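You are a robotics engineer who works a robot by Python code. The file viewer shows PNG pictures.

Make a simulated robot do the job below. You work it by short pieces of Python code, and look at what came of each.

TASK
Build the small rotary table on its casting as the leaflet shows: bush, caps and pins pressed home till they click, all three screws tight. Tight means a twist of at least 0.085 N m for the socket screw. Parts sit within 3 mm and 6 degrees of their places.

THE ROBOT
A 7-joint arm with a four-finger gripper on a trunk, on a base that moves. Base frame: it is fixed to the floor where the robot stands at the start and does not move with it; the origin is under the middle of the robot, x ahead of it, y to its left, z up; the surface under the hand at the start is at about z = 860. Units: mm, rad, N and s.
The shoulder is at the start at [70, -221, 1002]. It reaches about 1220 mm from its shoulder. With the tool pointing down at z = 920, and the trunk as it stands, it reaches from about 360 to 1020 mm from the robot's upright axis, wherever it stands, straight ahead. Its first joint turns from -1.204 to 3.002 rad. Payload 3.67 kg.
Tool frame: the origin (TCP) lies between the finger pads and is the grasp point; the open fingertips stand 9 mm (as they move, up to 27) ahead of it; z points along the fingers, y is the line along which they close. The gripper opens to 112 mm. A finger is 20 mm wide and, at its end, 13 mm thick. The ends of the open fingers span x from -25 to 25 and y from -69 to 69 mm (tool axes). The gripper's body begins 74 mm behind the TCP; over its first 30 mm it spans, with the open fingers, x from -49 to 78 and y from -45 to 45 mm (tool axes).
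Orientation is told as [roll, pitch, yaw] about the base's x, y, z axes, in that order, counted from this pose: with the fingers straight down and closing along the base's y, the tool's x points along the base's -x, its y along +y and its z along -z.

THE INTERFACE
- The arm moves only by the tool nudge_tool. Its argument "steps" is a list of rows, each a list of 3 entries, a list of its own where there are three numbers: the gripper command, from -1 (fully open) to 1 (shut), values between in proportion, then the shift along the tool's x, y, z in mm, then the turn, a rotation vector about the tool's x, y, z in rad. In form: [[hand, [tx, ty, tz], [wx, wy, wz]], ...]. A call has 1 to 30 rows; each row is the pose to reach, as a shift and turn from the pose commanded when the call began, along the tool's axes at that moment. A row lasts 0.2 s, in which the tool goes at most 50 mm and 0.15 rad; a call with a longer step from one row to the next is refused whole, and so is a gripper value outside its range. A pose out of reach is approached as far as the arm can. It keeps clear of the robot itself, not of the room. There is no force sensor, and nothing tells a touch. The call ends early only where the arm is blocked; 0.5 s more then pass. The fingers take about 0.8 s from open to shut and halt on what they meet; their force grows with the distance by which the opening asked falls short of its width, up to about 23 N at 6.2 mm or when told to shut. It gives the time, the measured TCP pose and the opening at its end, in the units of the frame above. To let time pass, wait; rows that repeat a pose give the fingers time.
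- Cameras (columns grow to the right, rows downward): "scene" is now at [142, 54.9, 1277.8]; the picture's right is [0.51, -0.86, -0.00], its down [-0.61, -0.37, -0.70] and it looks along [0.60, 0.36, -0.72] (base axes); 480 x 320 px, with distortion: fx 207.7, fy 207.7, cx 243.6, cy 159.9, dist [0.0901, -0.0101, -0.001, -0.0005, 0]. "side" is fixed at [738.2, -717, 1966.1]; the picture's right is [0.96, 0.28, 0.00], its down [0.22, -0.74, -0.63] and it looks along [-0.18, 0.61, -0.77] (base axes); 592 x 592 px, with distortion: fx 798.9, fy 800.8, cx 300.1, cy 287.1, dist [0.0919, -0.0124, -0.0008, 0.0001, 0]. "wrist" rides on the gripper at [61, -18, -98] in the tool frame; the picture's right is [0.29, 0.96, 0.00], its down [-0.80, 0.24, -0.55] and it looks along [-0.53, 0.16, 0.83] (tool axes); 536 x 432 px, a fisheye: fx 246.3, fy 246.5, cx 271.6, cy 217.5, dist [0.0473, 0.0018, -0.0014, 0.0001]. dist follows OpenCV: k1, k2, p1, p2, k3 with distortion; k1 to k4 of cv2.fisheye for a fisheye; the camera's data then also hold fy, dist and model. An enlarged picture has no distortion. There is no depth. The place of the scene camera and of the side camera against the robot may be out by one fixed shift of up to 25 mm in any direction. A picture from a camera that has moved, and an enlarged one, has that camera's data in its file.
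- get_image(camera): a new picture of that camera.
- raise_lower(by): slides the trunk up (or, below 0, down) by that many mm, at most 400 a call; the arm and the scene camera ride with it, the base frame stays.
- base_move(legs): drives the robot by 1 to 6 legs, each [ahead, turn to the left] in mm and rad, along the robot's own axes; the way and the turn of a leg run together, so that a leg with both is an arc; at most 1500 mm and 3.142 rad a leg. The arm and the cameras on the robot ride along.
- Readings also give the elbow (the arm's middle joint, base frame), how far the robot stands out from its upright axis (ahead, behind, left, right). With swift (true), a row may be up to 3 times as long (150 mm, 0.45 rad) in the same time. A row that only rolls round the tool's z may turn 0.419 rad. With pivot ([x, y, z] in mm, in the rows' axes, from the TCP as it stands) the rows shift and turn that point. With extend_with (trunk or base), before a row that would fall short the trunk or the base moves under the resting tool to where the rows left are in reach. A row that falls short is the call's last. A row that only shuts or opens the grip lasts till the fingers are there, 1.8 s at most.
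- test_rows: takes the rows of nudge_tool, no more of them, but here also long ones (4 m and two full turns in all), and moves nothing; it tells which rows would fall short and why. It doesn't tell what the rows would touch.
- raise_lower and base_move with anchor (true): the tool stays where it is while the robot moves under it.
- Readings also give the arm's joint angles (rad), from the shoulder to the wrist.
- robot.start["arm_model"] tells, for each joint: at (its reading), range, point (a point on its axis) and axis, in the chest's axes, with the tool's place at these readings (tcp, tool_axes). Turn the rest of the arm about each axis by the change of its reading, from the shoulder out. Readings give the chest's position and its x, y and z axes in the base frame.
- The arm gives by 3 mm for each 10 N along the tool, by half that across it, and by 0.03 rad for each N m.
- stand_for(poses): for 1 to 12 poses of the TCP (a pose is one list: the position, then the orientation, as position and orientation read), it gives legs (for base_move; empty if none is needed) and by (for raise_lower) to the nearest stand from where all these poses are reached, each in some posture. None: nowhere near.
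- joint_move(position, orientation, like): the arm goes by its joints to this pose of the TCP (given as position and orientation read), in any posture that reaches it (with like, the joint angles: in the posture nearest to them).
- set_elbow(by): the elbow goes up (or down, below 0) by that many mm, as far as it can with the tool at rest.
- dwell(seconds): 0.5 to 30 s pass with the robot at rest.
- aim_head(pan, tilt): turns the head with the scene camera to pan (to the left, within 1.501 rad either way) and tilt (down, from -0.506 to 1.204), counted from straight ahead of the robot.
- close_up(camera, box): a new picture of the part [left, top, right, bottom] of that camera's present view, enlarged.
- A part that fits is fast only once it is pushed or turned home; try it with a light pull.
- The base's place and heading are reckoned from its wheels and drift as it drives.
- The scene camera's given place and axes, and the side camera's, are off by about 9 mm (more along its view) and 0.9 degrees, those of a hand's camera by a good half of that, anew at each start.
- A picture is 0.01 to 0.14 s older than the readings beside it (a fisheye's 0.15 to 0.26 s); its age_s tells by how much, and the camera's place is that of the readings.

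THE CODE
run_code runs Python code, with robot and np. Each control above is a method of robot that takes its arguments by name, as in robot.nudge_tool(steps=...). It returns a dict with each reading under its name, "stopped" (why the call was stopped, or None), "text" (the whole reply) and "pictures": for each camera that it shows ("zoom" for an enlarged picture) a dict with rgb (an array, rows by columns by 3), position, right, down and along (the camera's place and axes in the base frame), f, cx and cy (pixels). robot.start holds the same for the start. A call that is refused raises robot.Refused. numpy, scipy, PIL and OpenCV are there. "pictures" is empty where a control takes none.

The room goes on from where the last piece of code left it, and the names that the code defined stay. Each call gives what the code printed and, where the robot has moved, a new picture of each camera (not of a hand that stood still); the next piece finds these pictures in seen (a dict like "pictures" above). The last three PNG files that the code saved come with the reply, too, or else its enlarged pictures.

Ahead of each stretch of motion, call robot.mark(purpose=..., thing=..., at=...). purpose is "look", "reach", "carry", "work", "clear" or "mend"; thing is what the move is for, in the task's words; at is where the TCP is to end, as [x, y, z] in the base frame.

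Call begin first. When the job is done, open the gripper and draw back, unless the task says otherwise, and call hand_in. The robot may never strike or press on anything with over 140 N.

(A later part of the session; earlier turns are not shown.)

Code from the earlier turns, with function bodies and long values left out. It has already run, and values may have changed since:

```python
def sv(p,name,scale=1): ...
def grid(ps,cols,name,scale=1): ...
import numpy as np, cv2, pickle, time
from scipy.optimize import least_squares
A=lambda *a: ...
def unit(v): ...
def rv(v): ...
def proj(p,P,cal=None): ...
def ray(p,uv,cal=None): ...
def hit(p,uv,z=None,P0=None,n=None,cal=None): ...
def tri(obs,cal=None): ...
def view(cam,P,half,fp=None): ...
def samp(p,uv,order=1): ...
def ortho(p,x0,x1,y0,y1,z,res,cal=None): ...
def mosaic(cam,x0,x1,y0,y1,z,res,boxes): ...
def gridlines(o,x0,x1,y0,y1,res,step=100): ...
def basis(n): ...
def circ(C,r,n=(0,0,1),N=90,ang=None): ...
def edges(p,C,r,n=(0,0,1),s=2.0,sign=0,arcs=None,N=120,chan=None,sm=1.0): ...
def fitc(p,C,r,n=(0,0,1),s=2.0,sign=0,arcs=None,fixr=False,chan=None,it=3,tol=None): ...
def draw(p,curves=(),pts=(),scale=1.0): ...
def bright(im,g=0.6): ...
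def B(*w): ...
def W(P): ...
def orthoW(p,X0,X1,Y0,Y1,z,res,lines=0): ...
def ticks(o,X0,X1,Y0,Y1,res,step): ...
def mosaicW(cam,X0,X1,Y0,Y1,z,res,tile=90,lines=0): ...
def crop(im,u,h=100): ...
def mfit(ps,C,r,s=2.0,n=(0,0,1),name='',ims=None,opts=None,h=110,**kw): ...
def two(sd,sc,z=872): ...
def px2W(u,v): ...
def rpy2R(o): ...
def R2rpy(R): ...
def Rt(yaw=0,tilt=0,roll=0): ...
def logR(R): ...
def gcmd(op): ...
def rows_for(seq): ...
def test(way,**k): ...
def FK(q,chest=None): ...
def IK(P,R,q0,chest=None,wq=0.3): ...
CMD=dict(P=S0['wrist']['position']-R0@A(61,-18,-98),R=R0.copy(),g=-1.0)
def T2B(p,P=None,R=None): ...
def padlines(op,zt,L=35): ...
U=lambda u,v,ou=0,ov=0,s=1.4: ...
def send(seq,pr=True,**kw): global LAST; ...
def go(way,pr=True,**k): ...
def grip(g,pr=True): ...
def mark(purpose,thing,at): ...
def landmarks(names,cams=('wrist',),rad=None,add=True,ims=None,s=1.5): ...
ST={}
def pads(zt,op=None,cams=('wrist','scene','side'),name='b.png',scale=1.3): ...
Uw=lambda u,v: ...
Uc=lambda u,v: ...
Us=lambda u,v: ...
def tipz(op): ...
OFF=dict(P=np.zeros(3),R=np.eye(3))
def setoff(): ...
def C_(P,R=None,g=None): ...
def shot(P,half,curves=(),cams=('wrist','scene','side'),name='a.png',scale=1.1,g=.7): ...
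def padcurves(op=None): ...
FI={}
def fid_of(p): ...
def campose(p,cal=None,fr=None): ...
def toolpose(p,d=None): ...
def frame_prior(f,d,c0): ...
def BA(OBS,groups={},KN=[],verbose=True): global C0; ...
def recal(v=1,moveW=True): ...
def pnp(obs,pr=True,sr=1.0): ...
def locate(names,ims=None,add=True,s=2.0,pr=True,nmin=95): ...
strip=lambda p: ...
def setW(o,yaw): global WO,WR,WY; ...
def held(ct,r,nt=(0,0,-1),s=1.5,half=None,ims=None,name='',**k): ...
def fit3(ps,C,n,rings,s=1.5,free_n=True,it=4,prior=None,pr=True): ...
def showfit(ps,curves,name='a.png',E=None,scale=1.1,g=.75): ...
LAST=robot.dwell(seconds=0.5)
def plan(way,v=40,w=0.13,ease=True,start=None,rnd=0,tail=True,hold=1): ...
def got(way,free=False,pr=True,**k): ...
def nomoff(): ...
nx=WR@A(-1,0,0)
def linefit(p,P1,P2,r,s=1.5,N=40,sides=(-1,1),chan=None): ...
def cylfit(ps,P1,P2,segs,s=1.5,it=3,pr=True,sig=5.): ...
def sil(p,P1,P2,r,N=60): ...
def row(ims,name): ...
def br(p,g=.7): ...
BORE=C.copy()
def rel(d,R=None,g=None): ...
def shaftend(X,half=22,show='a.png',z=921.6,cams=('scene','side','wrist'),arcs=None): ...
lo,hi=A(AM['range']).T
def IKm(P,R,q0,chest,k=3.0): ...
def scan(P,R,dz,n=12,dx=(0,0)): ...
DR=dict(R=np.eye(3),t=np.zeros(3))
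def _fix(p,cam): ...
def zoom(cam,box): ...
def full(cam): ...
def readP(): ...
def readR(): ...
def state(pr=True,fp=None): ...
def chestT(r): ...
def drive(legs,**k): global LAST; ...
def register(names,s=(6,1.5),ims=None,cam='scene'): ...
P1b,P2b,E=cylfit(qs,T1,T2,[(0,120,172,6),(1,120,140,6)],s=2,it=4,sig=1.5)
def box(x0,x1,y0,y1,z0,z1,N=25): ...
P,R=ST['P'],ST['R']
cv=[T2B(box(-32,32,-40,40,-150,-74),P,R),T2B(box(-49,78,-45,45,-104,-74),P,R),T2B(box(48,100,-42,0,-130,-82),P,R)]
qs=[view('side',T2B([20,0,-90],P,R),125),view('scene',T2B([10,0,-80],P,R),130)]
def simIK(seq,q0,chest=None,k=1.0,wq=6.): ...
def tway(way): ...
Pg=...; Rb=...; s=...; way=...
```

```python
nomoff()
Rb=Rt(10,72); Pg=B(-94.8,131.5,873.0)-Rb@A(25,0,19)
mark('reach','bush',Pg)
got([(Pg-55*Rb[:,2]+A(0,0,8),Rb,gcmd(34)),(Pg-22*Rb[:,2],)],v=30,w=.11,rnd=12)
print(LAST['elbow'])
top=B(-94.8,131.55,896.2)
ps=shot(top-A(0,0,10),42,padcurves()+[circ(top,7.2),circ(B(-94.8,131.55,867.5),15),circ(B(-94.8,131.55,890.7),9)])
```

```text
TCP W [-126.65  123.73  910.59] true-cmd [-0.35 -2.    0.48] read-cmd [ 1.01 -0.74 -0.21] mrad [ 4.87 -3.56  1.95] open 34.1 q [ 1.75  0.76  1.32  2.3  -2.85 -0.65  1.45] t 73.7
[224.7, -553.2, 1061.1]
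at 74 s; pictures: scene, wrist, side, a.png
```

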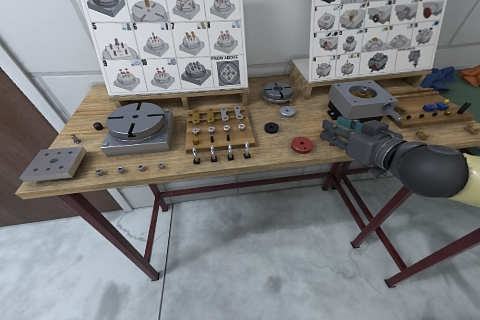

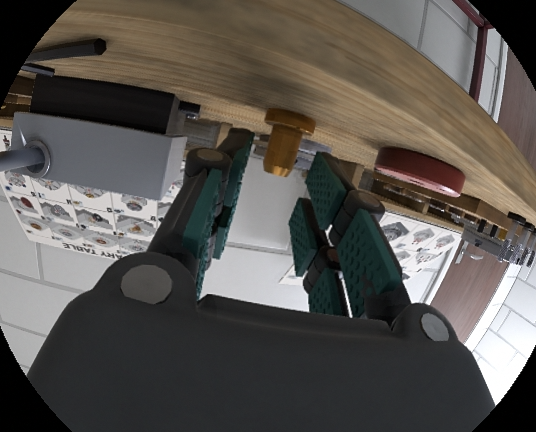

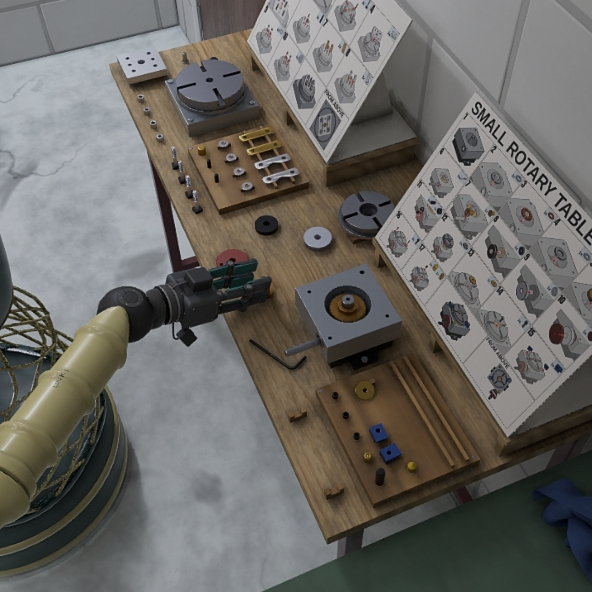

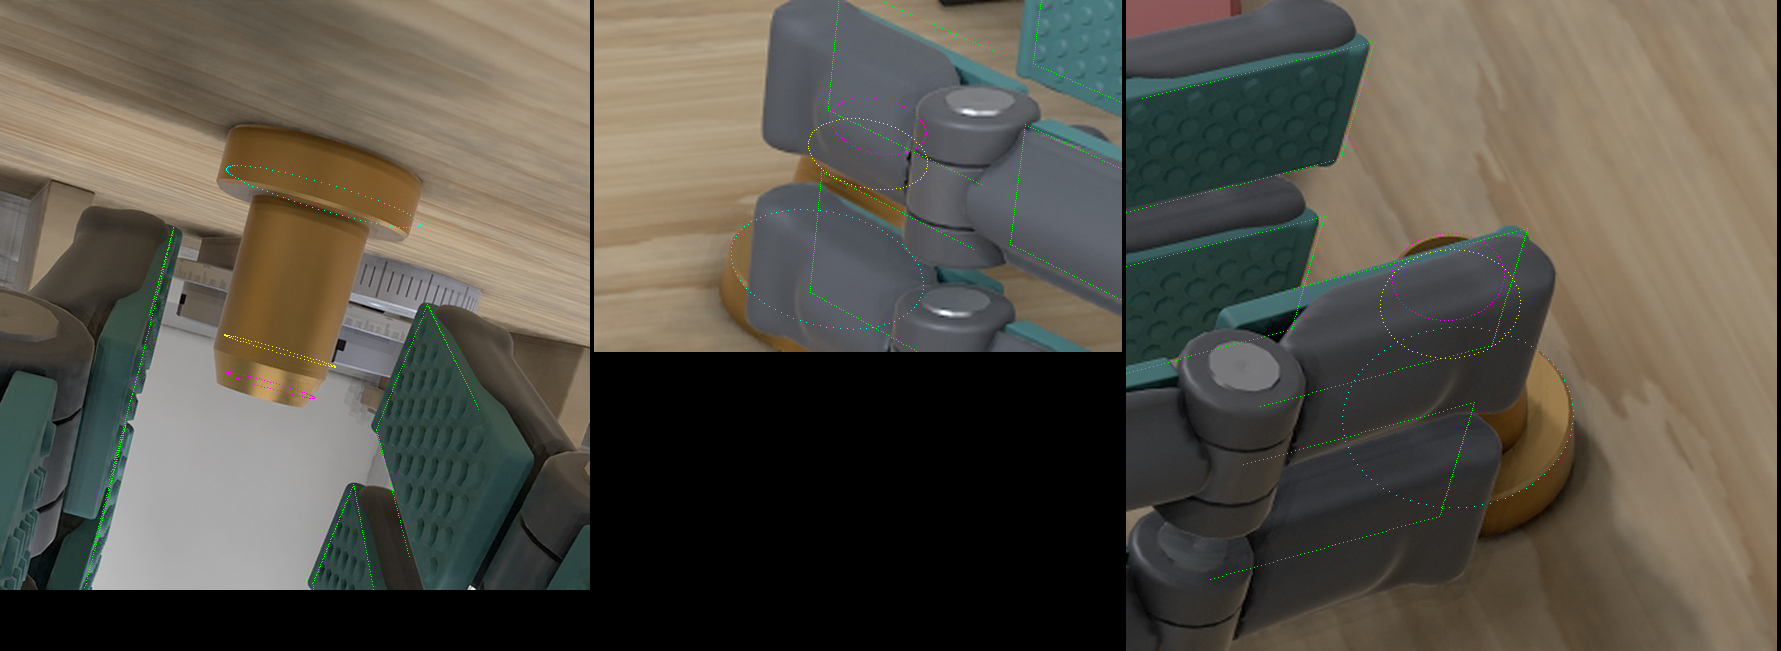

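```python
p=view('wrist',BORE,30); f=fitc(p,BORE,13.5,nx,s=2.5); print(W(f['C']),f['r'],f['n'])
pnp([(top,ps['wrist'],U(266,394,0,0,1.1)),(BORE,p,f['px'])])
row([draw(br(p),[circ(BORE,13.5,nx)],[f['uv']]),draw(br(ps['wrist']),[circ(top,7.2),circ(B(-94.8,131.55,867.5),15),circ(B(-94.8,131.55,890.7),9)])],'b.png')
setoff()
got([(Pg,Rb)],v=8,pr=False)
ps=shot(top-A(0,0,15),36,padcurves()+[circ(top,7.2),circ(B(-94.8,131.55,867.5),15),circ(B(-94.8,131.55,890.7),9)])
state()
```

```text
[-66.88 -37.86 923.93] 13.921831224585036 85
TCP W [-126.66  123.91  909.03] true-cmd [-0.36 -1.81 -1.08] read-cmd [ 1.01 -0.74 -0.21] mrad [ 8.77 -0.46  1.38] open 34.1 q [ 1.75  0.76  1.32  2.3  -2.85 -0.65  1.45] t 73.7
   pnp px [0.5, 0.4]
TCP W [-105.15  131.    902.2 ] true-cmd [-0.52 -0.52 -1.53] read-cmd [-0.01 -0.15 -1.63] mrad [ 5.69 -1.27  3.51] open 34.1 q [ 1.63  0.73  1.43  2.26 -2.79 -0.68  1.33] t 75.2
at 75 s; pictures: scene, wrist, side, b.png, a.png
```

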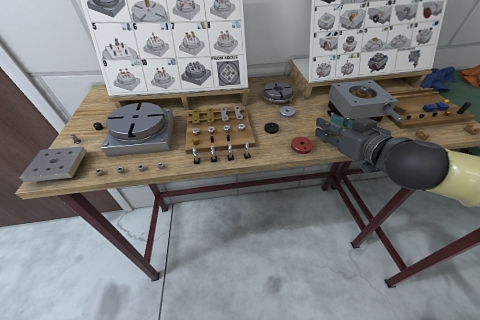

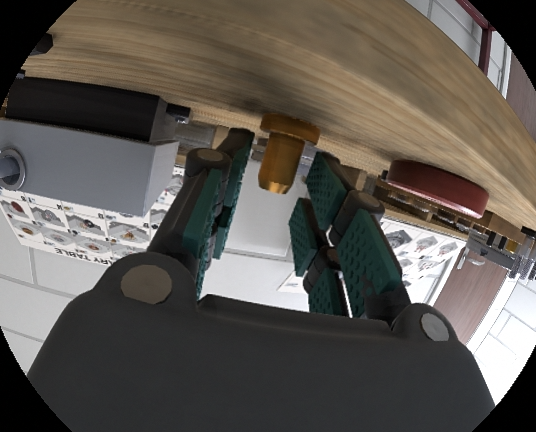

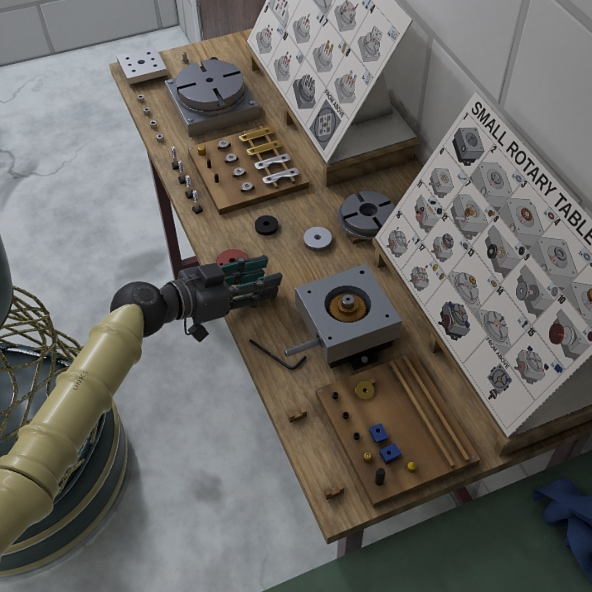

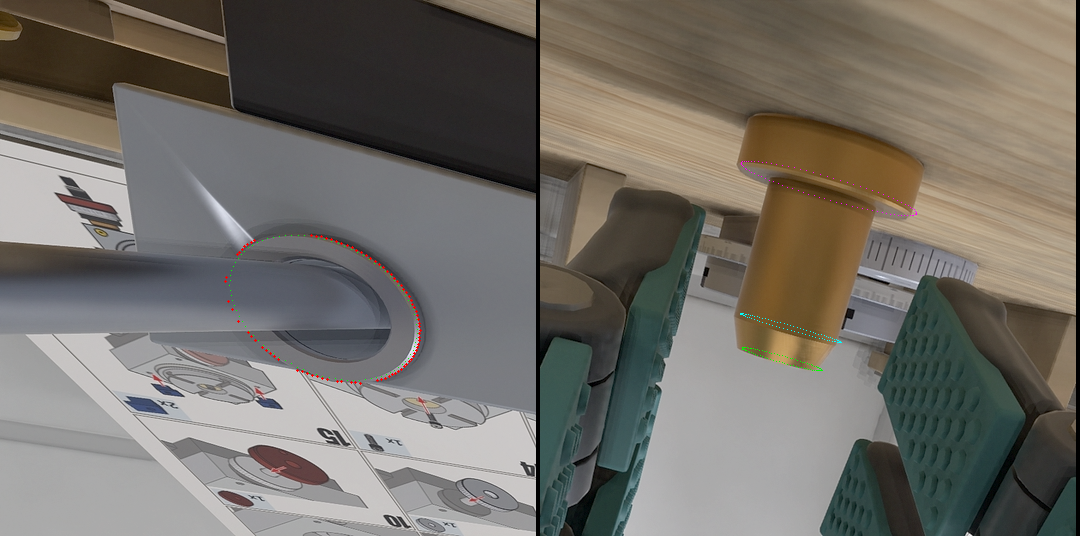

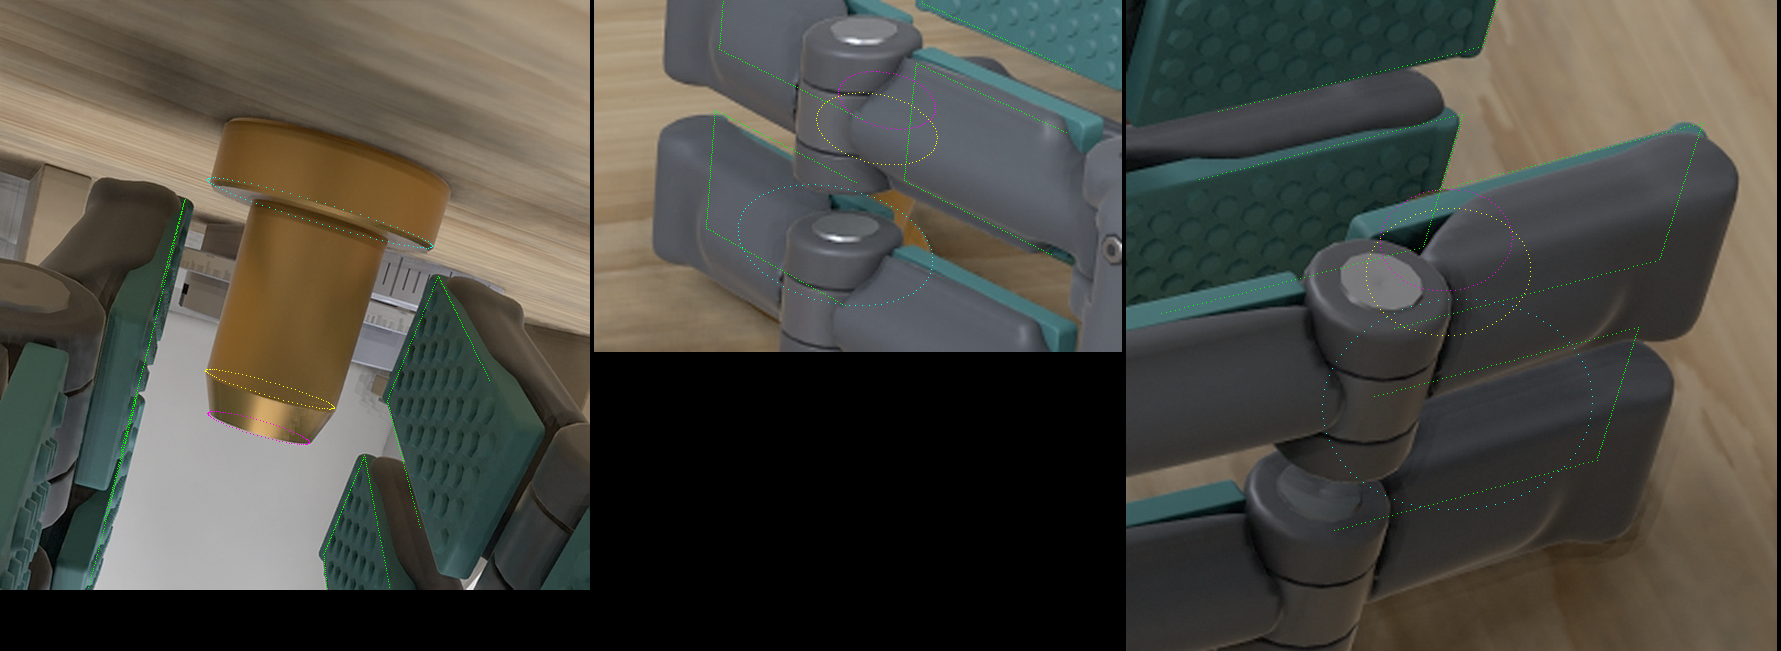

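```python
go([rel([0.1,-1.1,0.3],None,gcmd(24))],v=2,tail=False,hold=0,pr=False)
grip(gcmd(8))
P,R=ST['P'],ST['R']; nose_t=(top-P)@R; nose_t[1]=0; n_t=A(0,0,1)@R; n_t[1]=0; n_t=unit(n_t); print(nose_t,n_t)
nomoff()
Ri=Rt(0,-18+0.9); print(Ri@n_t@WR)
END=B(-124.6,-38.5,918.4); ax=unit(WR@A(1,0,.016))
Pi=END-9*ax-Ri@nose_t; print(W(Pi))
mark('carry','bush',Pi+32*ax)
way=[(Pg+A(0,0,40),),(B(-175,40,950),Rt(5,25)),(Pi-25*ax+A(0,0,4),Ri),(Pi,)]
print(tway(way))
got(way,v=30,w=.11,rnd=14)
N=T2B(nose_t,ST['P'],ST['R']); n=ST['R']@n_t
ps=shot(N-12*n,36,[circ(N,7.2,n),circ(N-5.5*n,9,n),circ(N-36*n,14.5,n),circ(N-36*n,6.8,n),circ(END,4.8,ax)])
```

```text
TCP W [-103.84  129.17  901.78] true-cmd [ 0.69 -1.25 -2.24] read-cmd [ 1.09 -1.35 -2.33] mrad [ 6.03 -0.05  2.04] open 17.8 q [ 1.63  0.73  1.43  2.25 -2.79 -0.68  1.33] t 76.5
[ 2.42  0.   10.59] [-0.95  0.   -0.31]
[ 1.   -0.    0.02]
[-128.17  -38.5   927.66]
every row is in reach
TCP W [-129.75  -38.26  925.5 ] true-cmd [-0.88  0.59 -2.82] read-cmd [-0.02 -0.33 -2.33] mrad [ 3.2  -5.04 -5.07] open 17.9 q [ 2.09  0.36  1.06  1.49 -0.97 -1.62  0.24] t 80.8
at 81 s; pictures: scene, wrist, side, a.png
```

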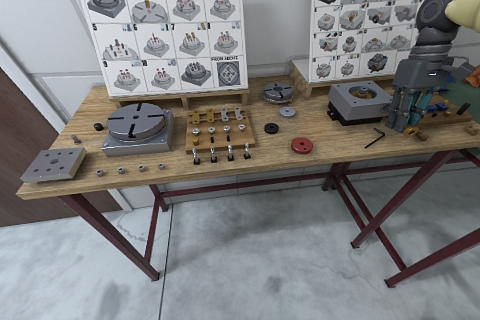

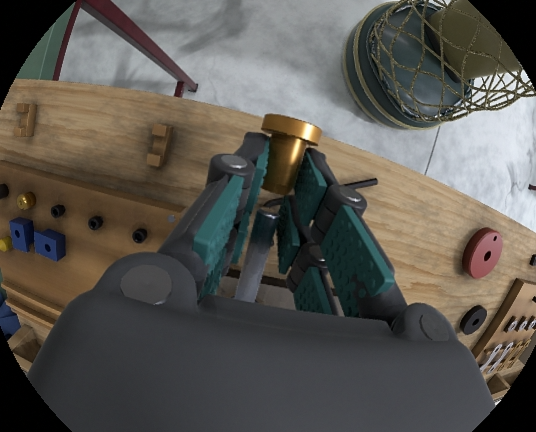

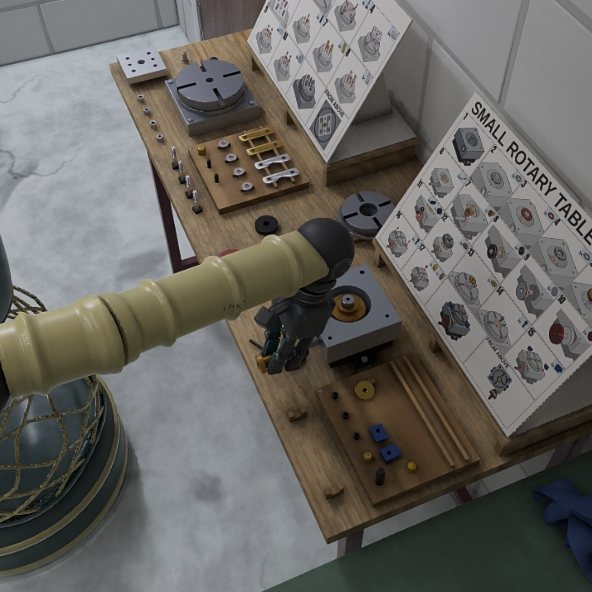

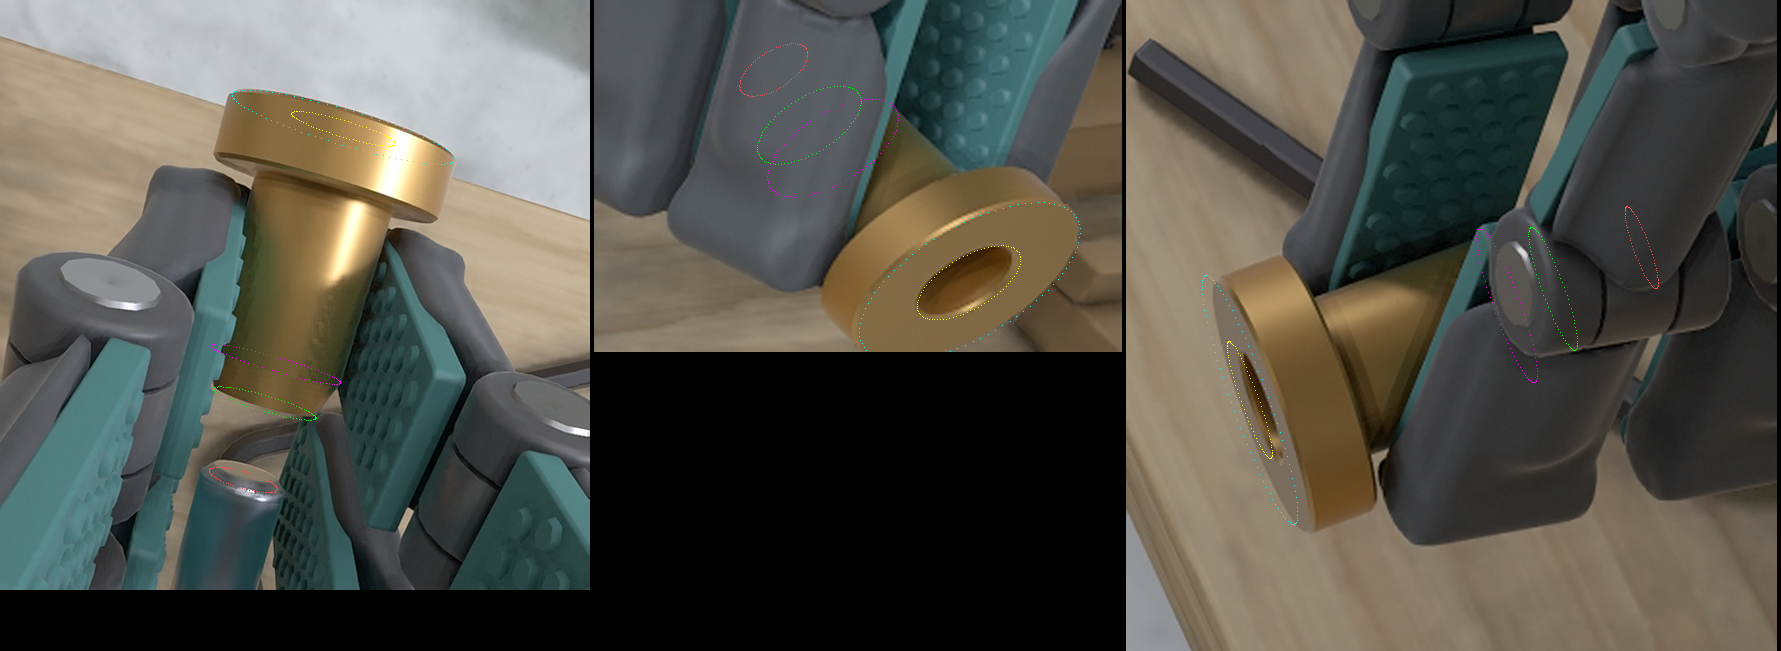

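```python
obs=locate(['riv1','cl1','cl2','red'],nmin=80)
N=T2B(nose_t,ST['P'],ST['R']); n=ST['R']@n_t; F=N-36*n
qs=[view('scene',F+4*n,26),view('side',F+4*n,26),view('wrist',F+18*n,34)]
F1,n1,E=fit3(qs,F,n,[(0,14.5,0,None),(0,6.8,0,None),(1,14.5,0,None),(1,6.8,0,None),(2,15,7.5,None)],s=1.0,free_n=False)
print('model',W(F),n@WR)
q=view('wrist',END+10*ax,26)
S1,S2,E=cylfit([q],END,END+25*ax,[(0,2,16,6)],s=1.5,sig=.5)
Q1,Q2,E=cylfit([qs[2]],F,F+36*n,[(0,9,18,9),(0,1,7,15)],s=1.0,sig=.5)
row([draw(br(x),[circ(F1,14.5,n),circ(F1,6.8,n),circ(F1+36*n,7.2,n)]) for x in qs]+[draw(br(q),[sil(q,S1,S2,6),circ(S1,4.8,ax)],scale=.7)],'a.png')
cs=campose(full('side'))[1]; m=unit(np.cross(P2b-P1b,P2b-cs)); print('side-plane normal W',m@WR,'shaft end off that plane',(S1-P2b)@m)
```

```text
located by ['riv1', 'cl1', 'cl2', 'red']
TCP W [-129.06  -38.33  926.04] true-cmd [-0.18  0.51 -2.28] read-cmd [-0.02 -0.33 -2.33] mrad [ 2.94 -3.75 -3.14] open 17.9 q [ 2.09  0.36  1.06  1.49 -0.97 -1.62  0.24] t 80.8
   pnp px [0.7, 0.2, 0.4, 0.1]
  fit3 W [-170.28  -38.73  914.65] n W [999.79  -3.19  20.32] inl 0.87
model [-170.44  -38.17  915.88] [ 1.   -0.    0.02]
  cyl W [-124.6   -38.5   918.53] [-99.6  -38.05 917.05] dir [998.09  17.92 -59.07] inl 0.94
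  cyl W [-170.29  -38.02  912.84] [-135.12  -38.97  922.92] dir [960.94 -25.94 275.54] inl 0.86
side-plane normal W [ 0.   -0.84 -0.54] shaft end off that plane -0.08764317016210232
at 81 s; pictures: a.png
```

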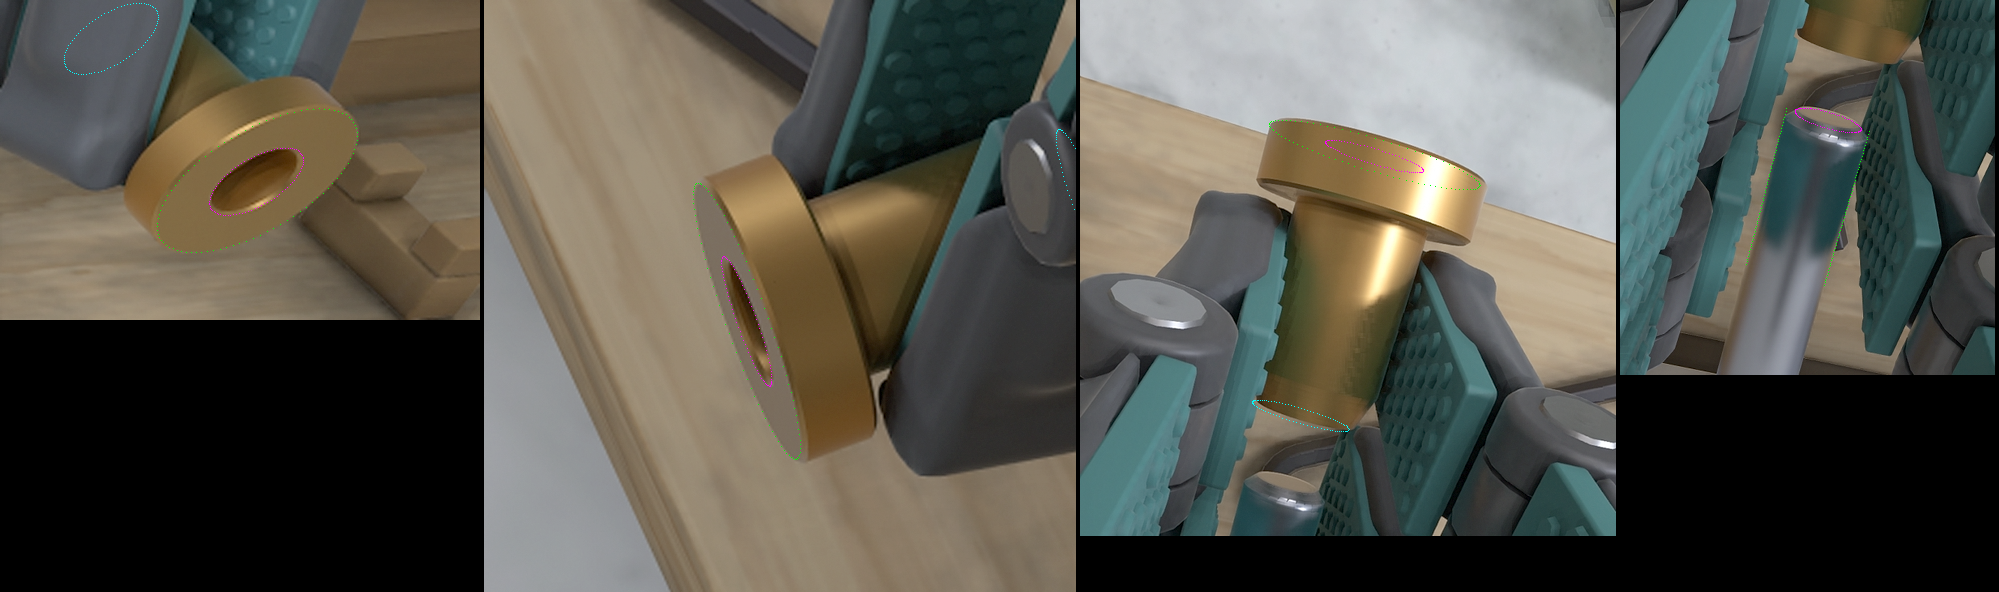

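```python
def solid(ps,C,n,rings=(),cyls=(),s=1.0,it=4,sp=2.,sn=.05,pr=True):
    "coaxial part: rings (pic,r,h,arcs), cyls (pic,h0,h1,r,sides)"
    C=A(C); n=unit(n); Ci,ni=C.copy(),n.copy()
    for k in range(it):
        Er=[(ps[i],r,h,edges(ps[i],C+h*n,r,n,s,0,arcs)[0]) for i,r,h,arcs in rings]
        Ec=[(ps[g[0]],g[3],0,linefit(ps[g[0]],C+g[1]*n,C+g[2]*n,g[3],s,N=30,sides=g[4] if len(g)>4 else(-1,1))) for g in cyls]
        a,b=basis(n); un=lambda x:(C+x[:3],unit(n+x[3]*a+x[4]*b))
        def res(x):
            c,m=un(x); out=[]
            for p,r,h,uv in Er:
                if len(uv)==0: continue
                cc=proj(p,circ(c+h*m,r,m,360)); j=np.linalg.norm(uv[:,None]-cc[None],axis=2).argmin(1); tg=unit(cc[(j+1)%360]-cc[j-1]); d=uv-cc[j]
                k_=np.linalg.norm(c-campose(p)[1])/p['f']; out.append((d[:,0]*tg[:,1]-d[:,1]*tg[:,0])*k_/.1)
            for p,r,_,uv in Ec:
                if len(uv)==0: continue
                t,d=ray(p,uv); out.append((abs(unit(np.cross(d,m))@(c-t))-r)/.1)
            return np.concatenate(out+[(c-Ci)/sp,(m-ni)/sn])
        o=least_squares(res,np.zeros(5),loss='cauchy',f_scale=2.5 if k==0 else 1.0,x_scale=[1,1,1,.03,.03],diff_step=None); C,n=un(o.x); s=max(s*.6,.4)
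    if pr: print('  solid W',W(C),'n',n@WR*1000,'inl %.2f'%np.mean(abs(o.fun)<1.2))
    return C,n,Er+Ec
F2,n2,E=solid(qs,F1,n,rings=[(1,14.5,0,None),(1,6.8,0,None),(1,15,.5,[(0,140)]),(1,15,7.5,[(0,140)])],cyls=[(1,10,18,9),(1,1.5,6.5,15),(2,9,17,9),(2,1.5,6.5,15)])
print('nose',W(F2+36*n2))
F3,n3,E3=solid(qs,F1,n,rings=[(0,14.5,0,None),(0,6.8,0,None),(1,14.5,0,None),(1,6.8,0,None)],cyls=[(0,1.5,6.5,15),(1,10,18,9),(1,1.5,6.5,15),(2,9,17,9),(2,1.5,6.5,15)])
print('nose',W(F3+36*n3))
row([draw(br(x),[circ(F2,14.5,n2),circ(F2+7.5*n2,15,n2),circ(F2+36*n2,7.2,n2),sil(x,F2+8*n2,F2+30*n2,9)],scale=1.1) for x in qs],'a.png')
```

```text
solid W [-169.99  -38.1   913.48] n [999.75   0.28  22.36] inl 0.76
nose [-134.    -38.09  914.29]
  solid W [-170.24  -38.75  914.56] n [999.73   0.47  23.35] inl 0.73
nose [-134.25  -38.73  915.4 ]
at 81 s; pictures: a.png
```

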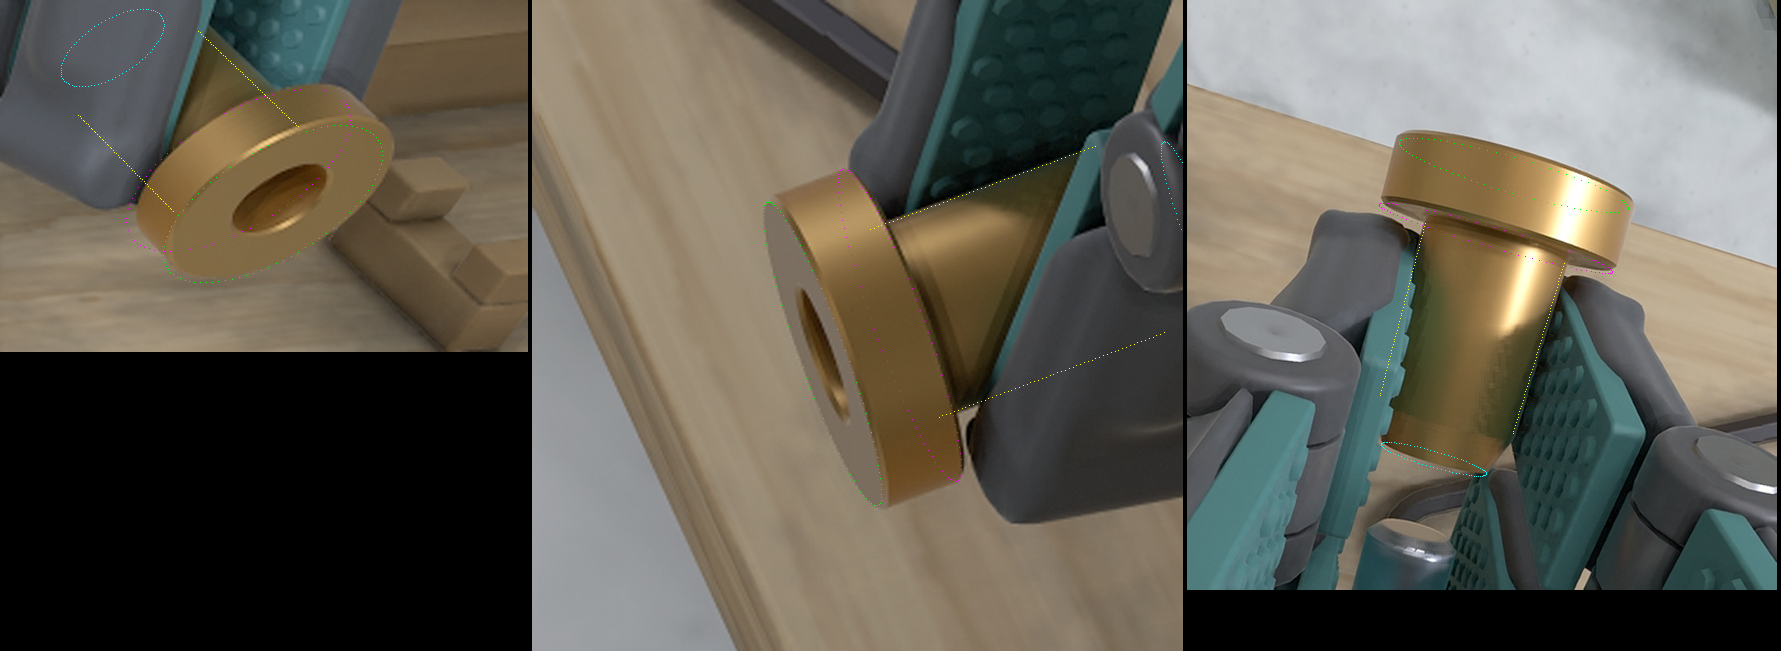

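```python
go([rel([2,-0.4,3.0]),rel([6.5,-0.4,3.2])],v=2)
obs=locate(['riv1','cl1','cl2','red'],nmin=80)
d=WR@A(6.5,-.4,3.4); F=F2+d
qs=[view('scene',F+4*n,26),view('side',F+4*n,26),view('wrist',F+22*n,36)]
F2,n2,E=solid(qs,F,n2,rings=[(1,14.5,0,None),(1,6.8,0,None)],cyls=[(1,10,18,9),(1,1.5,6.5,15),(2,9,17,9),(2,1.5,6.5,15)],s=1.5,it=5,sn=.01)
F3,n3,E3=solid(qs,F3+d,n3,rings=[(0,14.5,0,None),(0,6.8,0,None),(1,14.5,0,None),(1,6.8,0,None)],cyls=[(0,1.5,6.5,15),(1,10,18,9),(1,1.5,6.5,15)],s=1.5,it=5,sn=.01)
S1,S2,E=cylfit([qs[2]],END,END+25*ax,[(0,2,14,6)],s=1.5,sig=.5)
print('nose',W(F2+36*n2),W(F3+36*n3))
row([draw(br(x),[circ(F2,14.5,n2),circ(F2+7.5*n2,15,n2),circ(F2+36*n2,7.2,n2),sil(x,F2+8*n2,F2+30*n2,9),sil(x,S1,S2,6)],scale=1.1) for x in qs],'a.png')
```

```text
TCP W [-122.72  -39.49  928.87] true-cmd [-0.34 -0.24 -2.66] read-cmd [ 0.43 -0.64 -1.83] mrad [ 2.64 -7.53 -3.4 ] open 17.9 q [ 2.09  0.35  1.06  1.47 -0.97 -1.62  0.24] t 82.1
   located by ['riv1', 'cl1', 'cl2', 'red']
TCP W [-122.56  -38.88  929.41] true-cmd [-0.19  0.36 -2.11] read-cmd [ 0.43 -0.64 -1.83] mrad [ 3.17 -4.97 -3.38] open 17.9 q [ 2.09  0.35  1.06  1.47 -0.97 -1.62  0.24] t 82.1
   pnp px [0.5, 0.1, 0.2, 0.1]
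  solid W [-163.58  -38.67  917.67] n [999.72   1.25  23.79] inl 0.76
  solid W [-163.64  -38.77  917.8 ] n [999.71  -0.34  23.98] inl 0.78
  cyl W [-124.6   -38.46  918.21] [-99.6  -38.35 918.93] dir [999.56   4.5   29.17] inl 0.97
nose [-127.59  -38.62  918.52] [-127.65  -38.78  918.67]
at 82 s; pictures: scene, wrist, side, a.png
```

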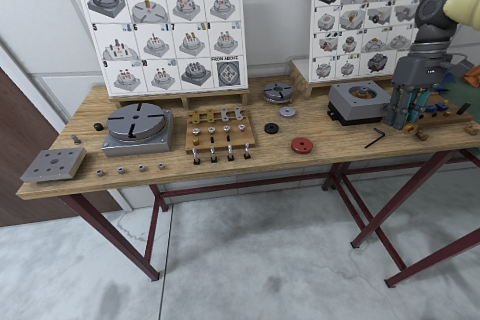

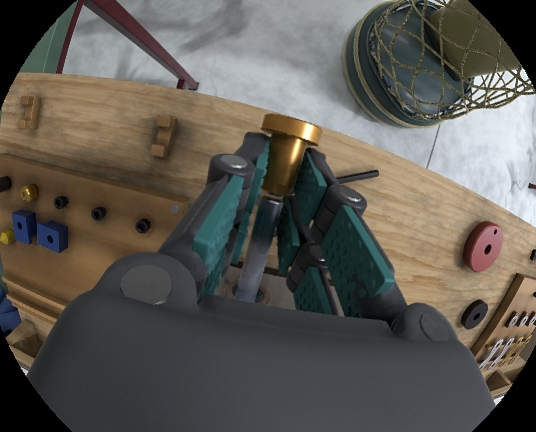

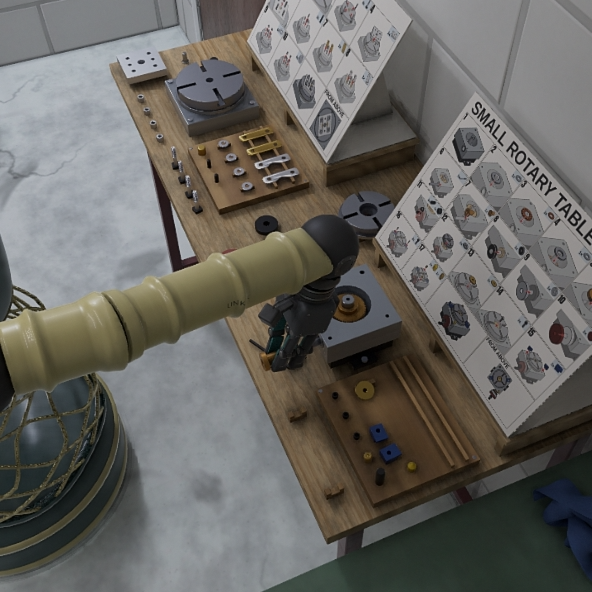

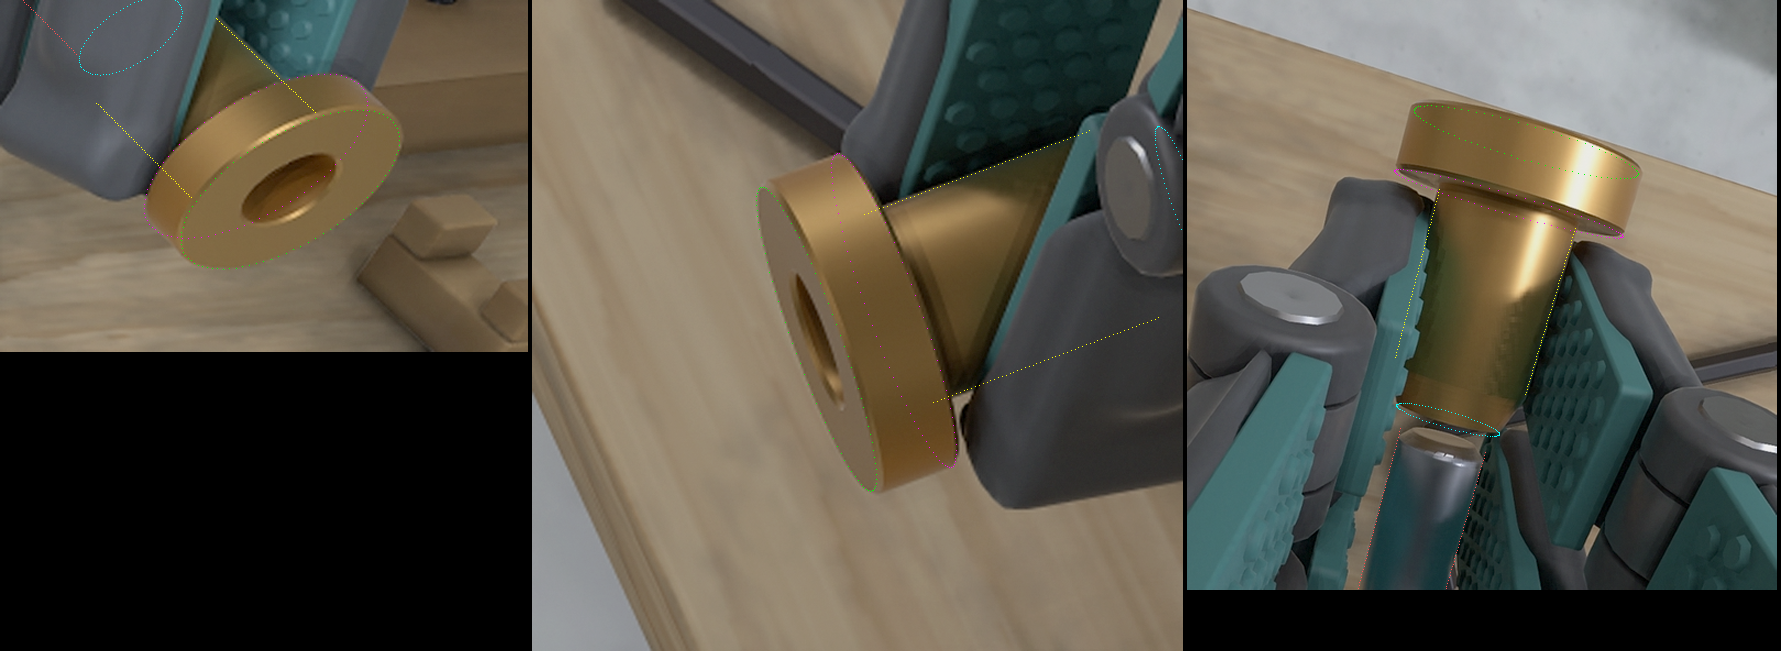

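```python
go([rel([6,0.2,0.1])],v=2,tail=False,hold=0,pr=False)
go([rel([17,0.1,0.5])],v=5)
obs=locate(['riv1','cl1','cl2','red'],nmin=80); FI[ST['fid']]['free']=False
d=WR@A(23,.3,.6); F=F2+d
qs=[view('scene',F+4*n,26),view('side',F+4*n,26),view('wrist',F+30*n,45)]
F2,n2,E=solid(qs,F,n2,rings=[(0,14.5,0,None),(1,14.5,0,None),(1,6.8,0,None)],cyls=[(1,10,18,9),(1,1.5,6.5,15),(2,9,17,9),(2,1.5,6.5,15)],s=1.5,it=5,sn=.02)
print('nose',W(F2+36*n2))
row([draw(br(x),[circ(F2,14.5,n2),circ(F2+7.5*n2,15,n2),circ(F2+36*n2,7.2,n2),sil(x,F2+8*n2,F2+30*n2,9)],scale=1.1) for x in qs],'a.png')
```

```text
TCP W [-99.13 -39.7  930.54] true-cmd [ 0.24 -0.76 -1.58] read-cmd [-0.21 -2.35 -1.73] mrad [ 4.09 -5.93 -4.14] open 17.9 q [ 2.07  0.3   1.07  1.4  -0.97 -1.64  0.22] t 84.9
   located by ['riv1', 'cl1', 'cl2', 'red']
TCP W [-98.7  -38.97 930.3 ] true-cmd [ 0.67 -0.03 -1.82] read-cmd [-0.21 -2.35 -1.73] mrad [ 2.78 -4.74 -3.41] open 17.9 q [ 2.07  0.3   1.07  1.4  -0.97 -1.64  0.22] t 84.9
   pnp px [0.4, 0.3, 0.3, 0.1]
  solid W [-140.24  -39.06  918.94] n [999.74  -0.48  22.81] inl 0.63
nose [-104.25  -39.08  919.76]
at 85 s; pictures: scene, wrist, side, a.png
```

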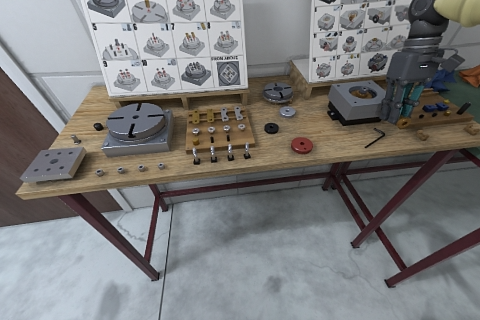

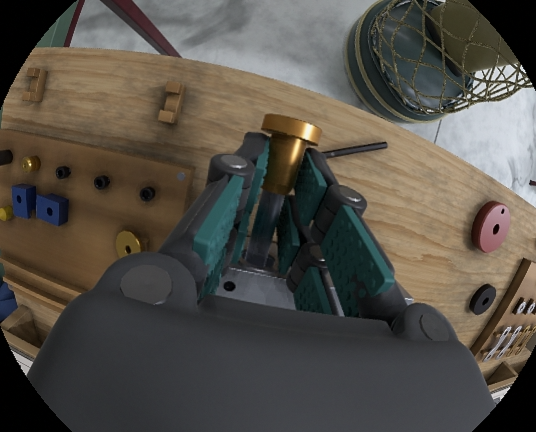

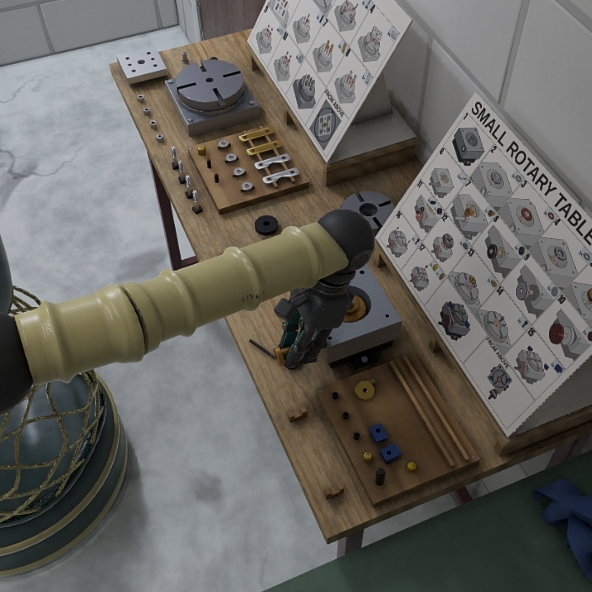

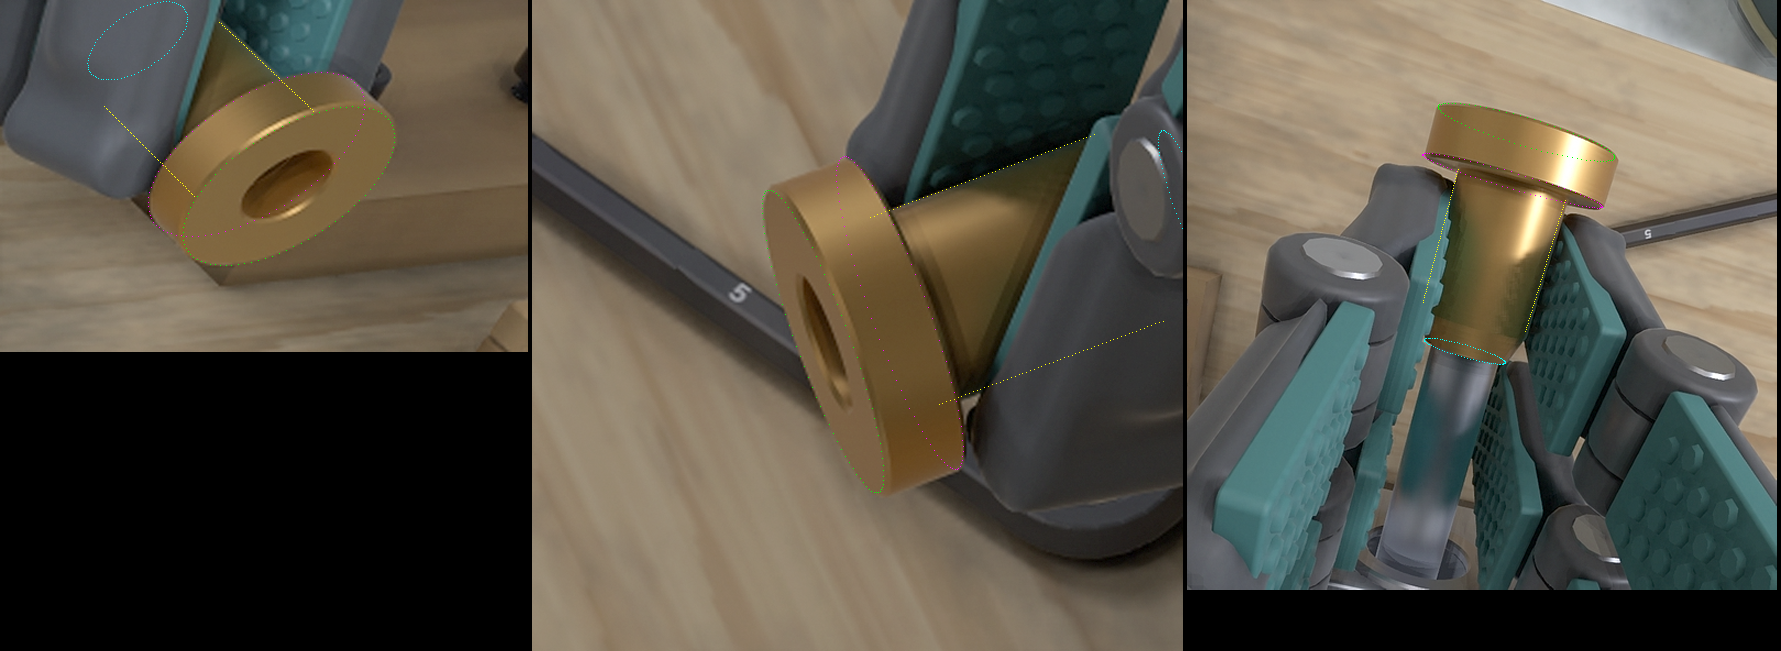

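```python
mark('reach','bush',B(-158.3,-38.6,933.5))
grip(gcmd(44),pr=False)
OFF.update(P=WR@A(0,0.2,-1.8),R=np.eye(3))
got([(B(-158.3,-38.6,933.6),Rt(0,0))],v=20,w=.08)
obs=locate(['riv1','cl1','cl2','red'],nmin=80)
F=B(-140.3,-38.8,917.5)
qs=[view('scene',F+14*n,30),view('side',F+14*n,30),view('wrist',F+20*n,40)]
F2,n2,E=solid(qs,F,n2,rings=[(2,14.5,0,None),(2,6.8,0,None),(2,7.2,36,[(20,160)])],cyls=[(1,22,30,9),(0,16,30,9),(2,12,30,9),(2,1.5,6.5,15)],s=1.8,it=5,sn=.03)
print('nose',W(F2+36*n2),'tool',(F2-ST['P'])@ST['R'])
row([draw(br(x),[circ(F2,14.5,n2),circ(F2+7.5*n2,15,n2),circ(F2+36*n2,7.2,n2),sil(x,F2+8*n2,F2+30*n2,9)]+padcurves(),scale=1.1) for x in qs],'a.png')
```

```text
TCP W [-159.2   -39.57  934.93] true-cmd [-0.9  -0.77 -0.47] read-cmd [ 0.77 -0.26 -2.3 ] mrad [-3.3   3.42 -3.2 ] open 44.0 q [ 2.15  0.53  1.08  1.72 -1.09 -1.36  0.33] t 87.6
   located by ['cl1', 'cl2', 'red']
TCP W [-157.58  -38.35  933.74] true-cmd [ 0.72  0.45 -1.66] read-cmd [ 0.77 -0.26 -2.3 ] mrad [-1.71  2.69 -1.28] open 44.0 q [ 2.15  0.53  1.08  1.72 -1.09 -1.36  0.33] t 87.6
   pnp px [0.1, 0.1, 0.0]
  solid W [-140.28  -40.49  916.85] n [997.72   9.4   66.82] inl 0.75
nose [-104.36  -40.15  919.25] tool [-17.35  -2.08  16.85]
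at 88 s; pictures: scene, wrist, side, a.png
```

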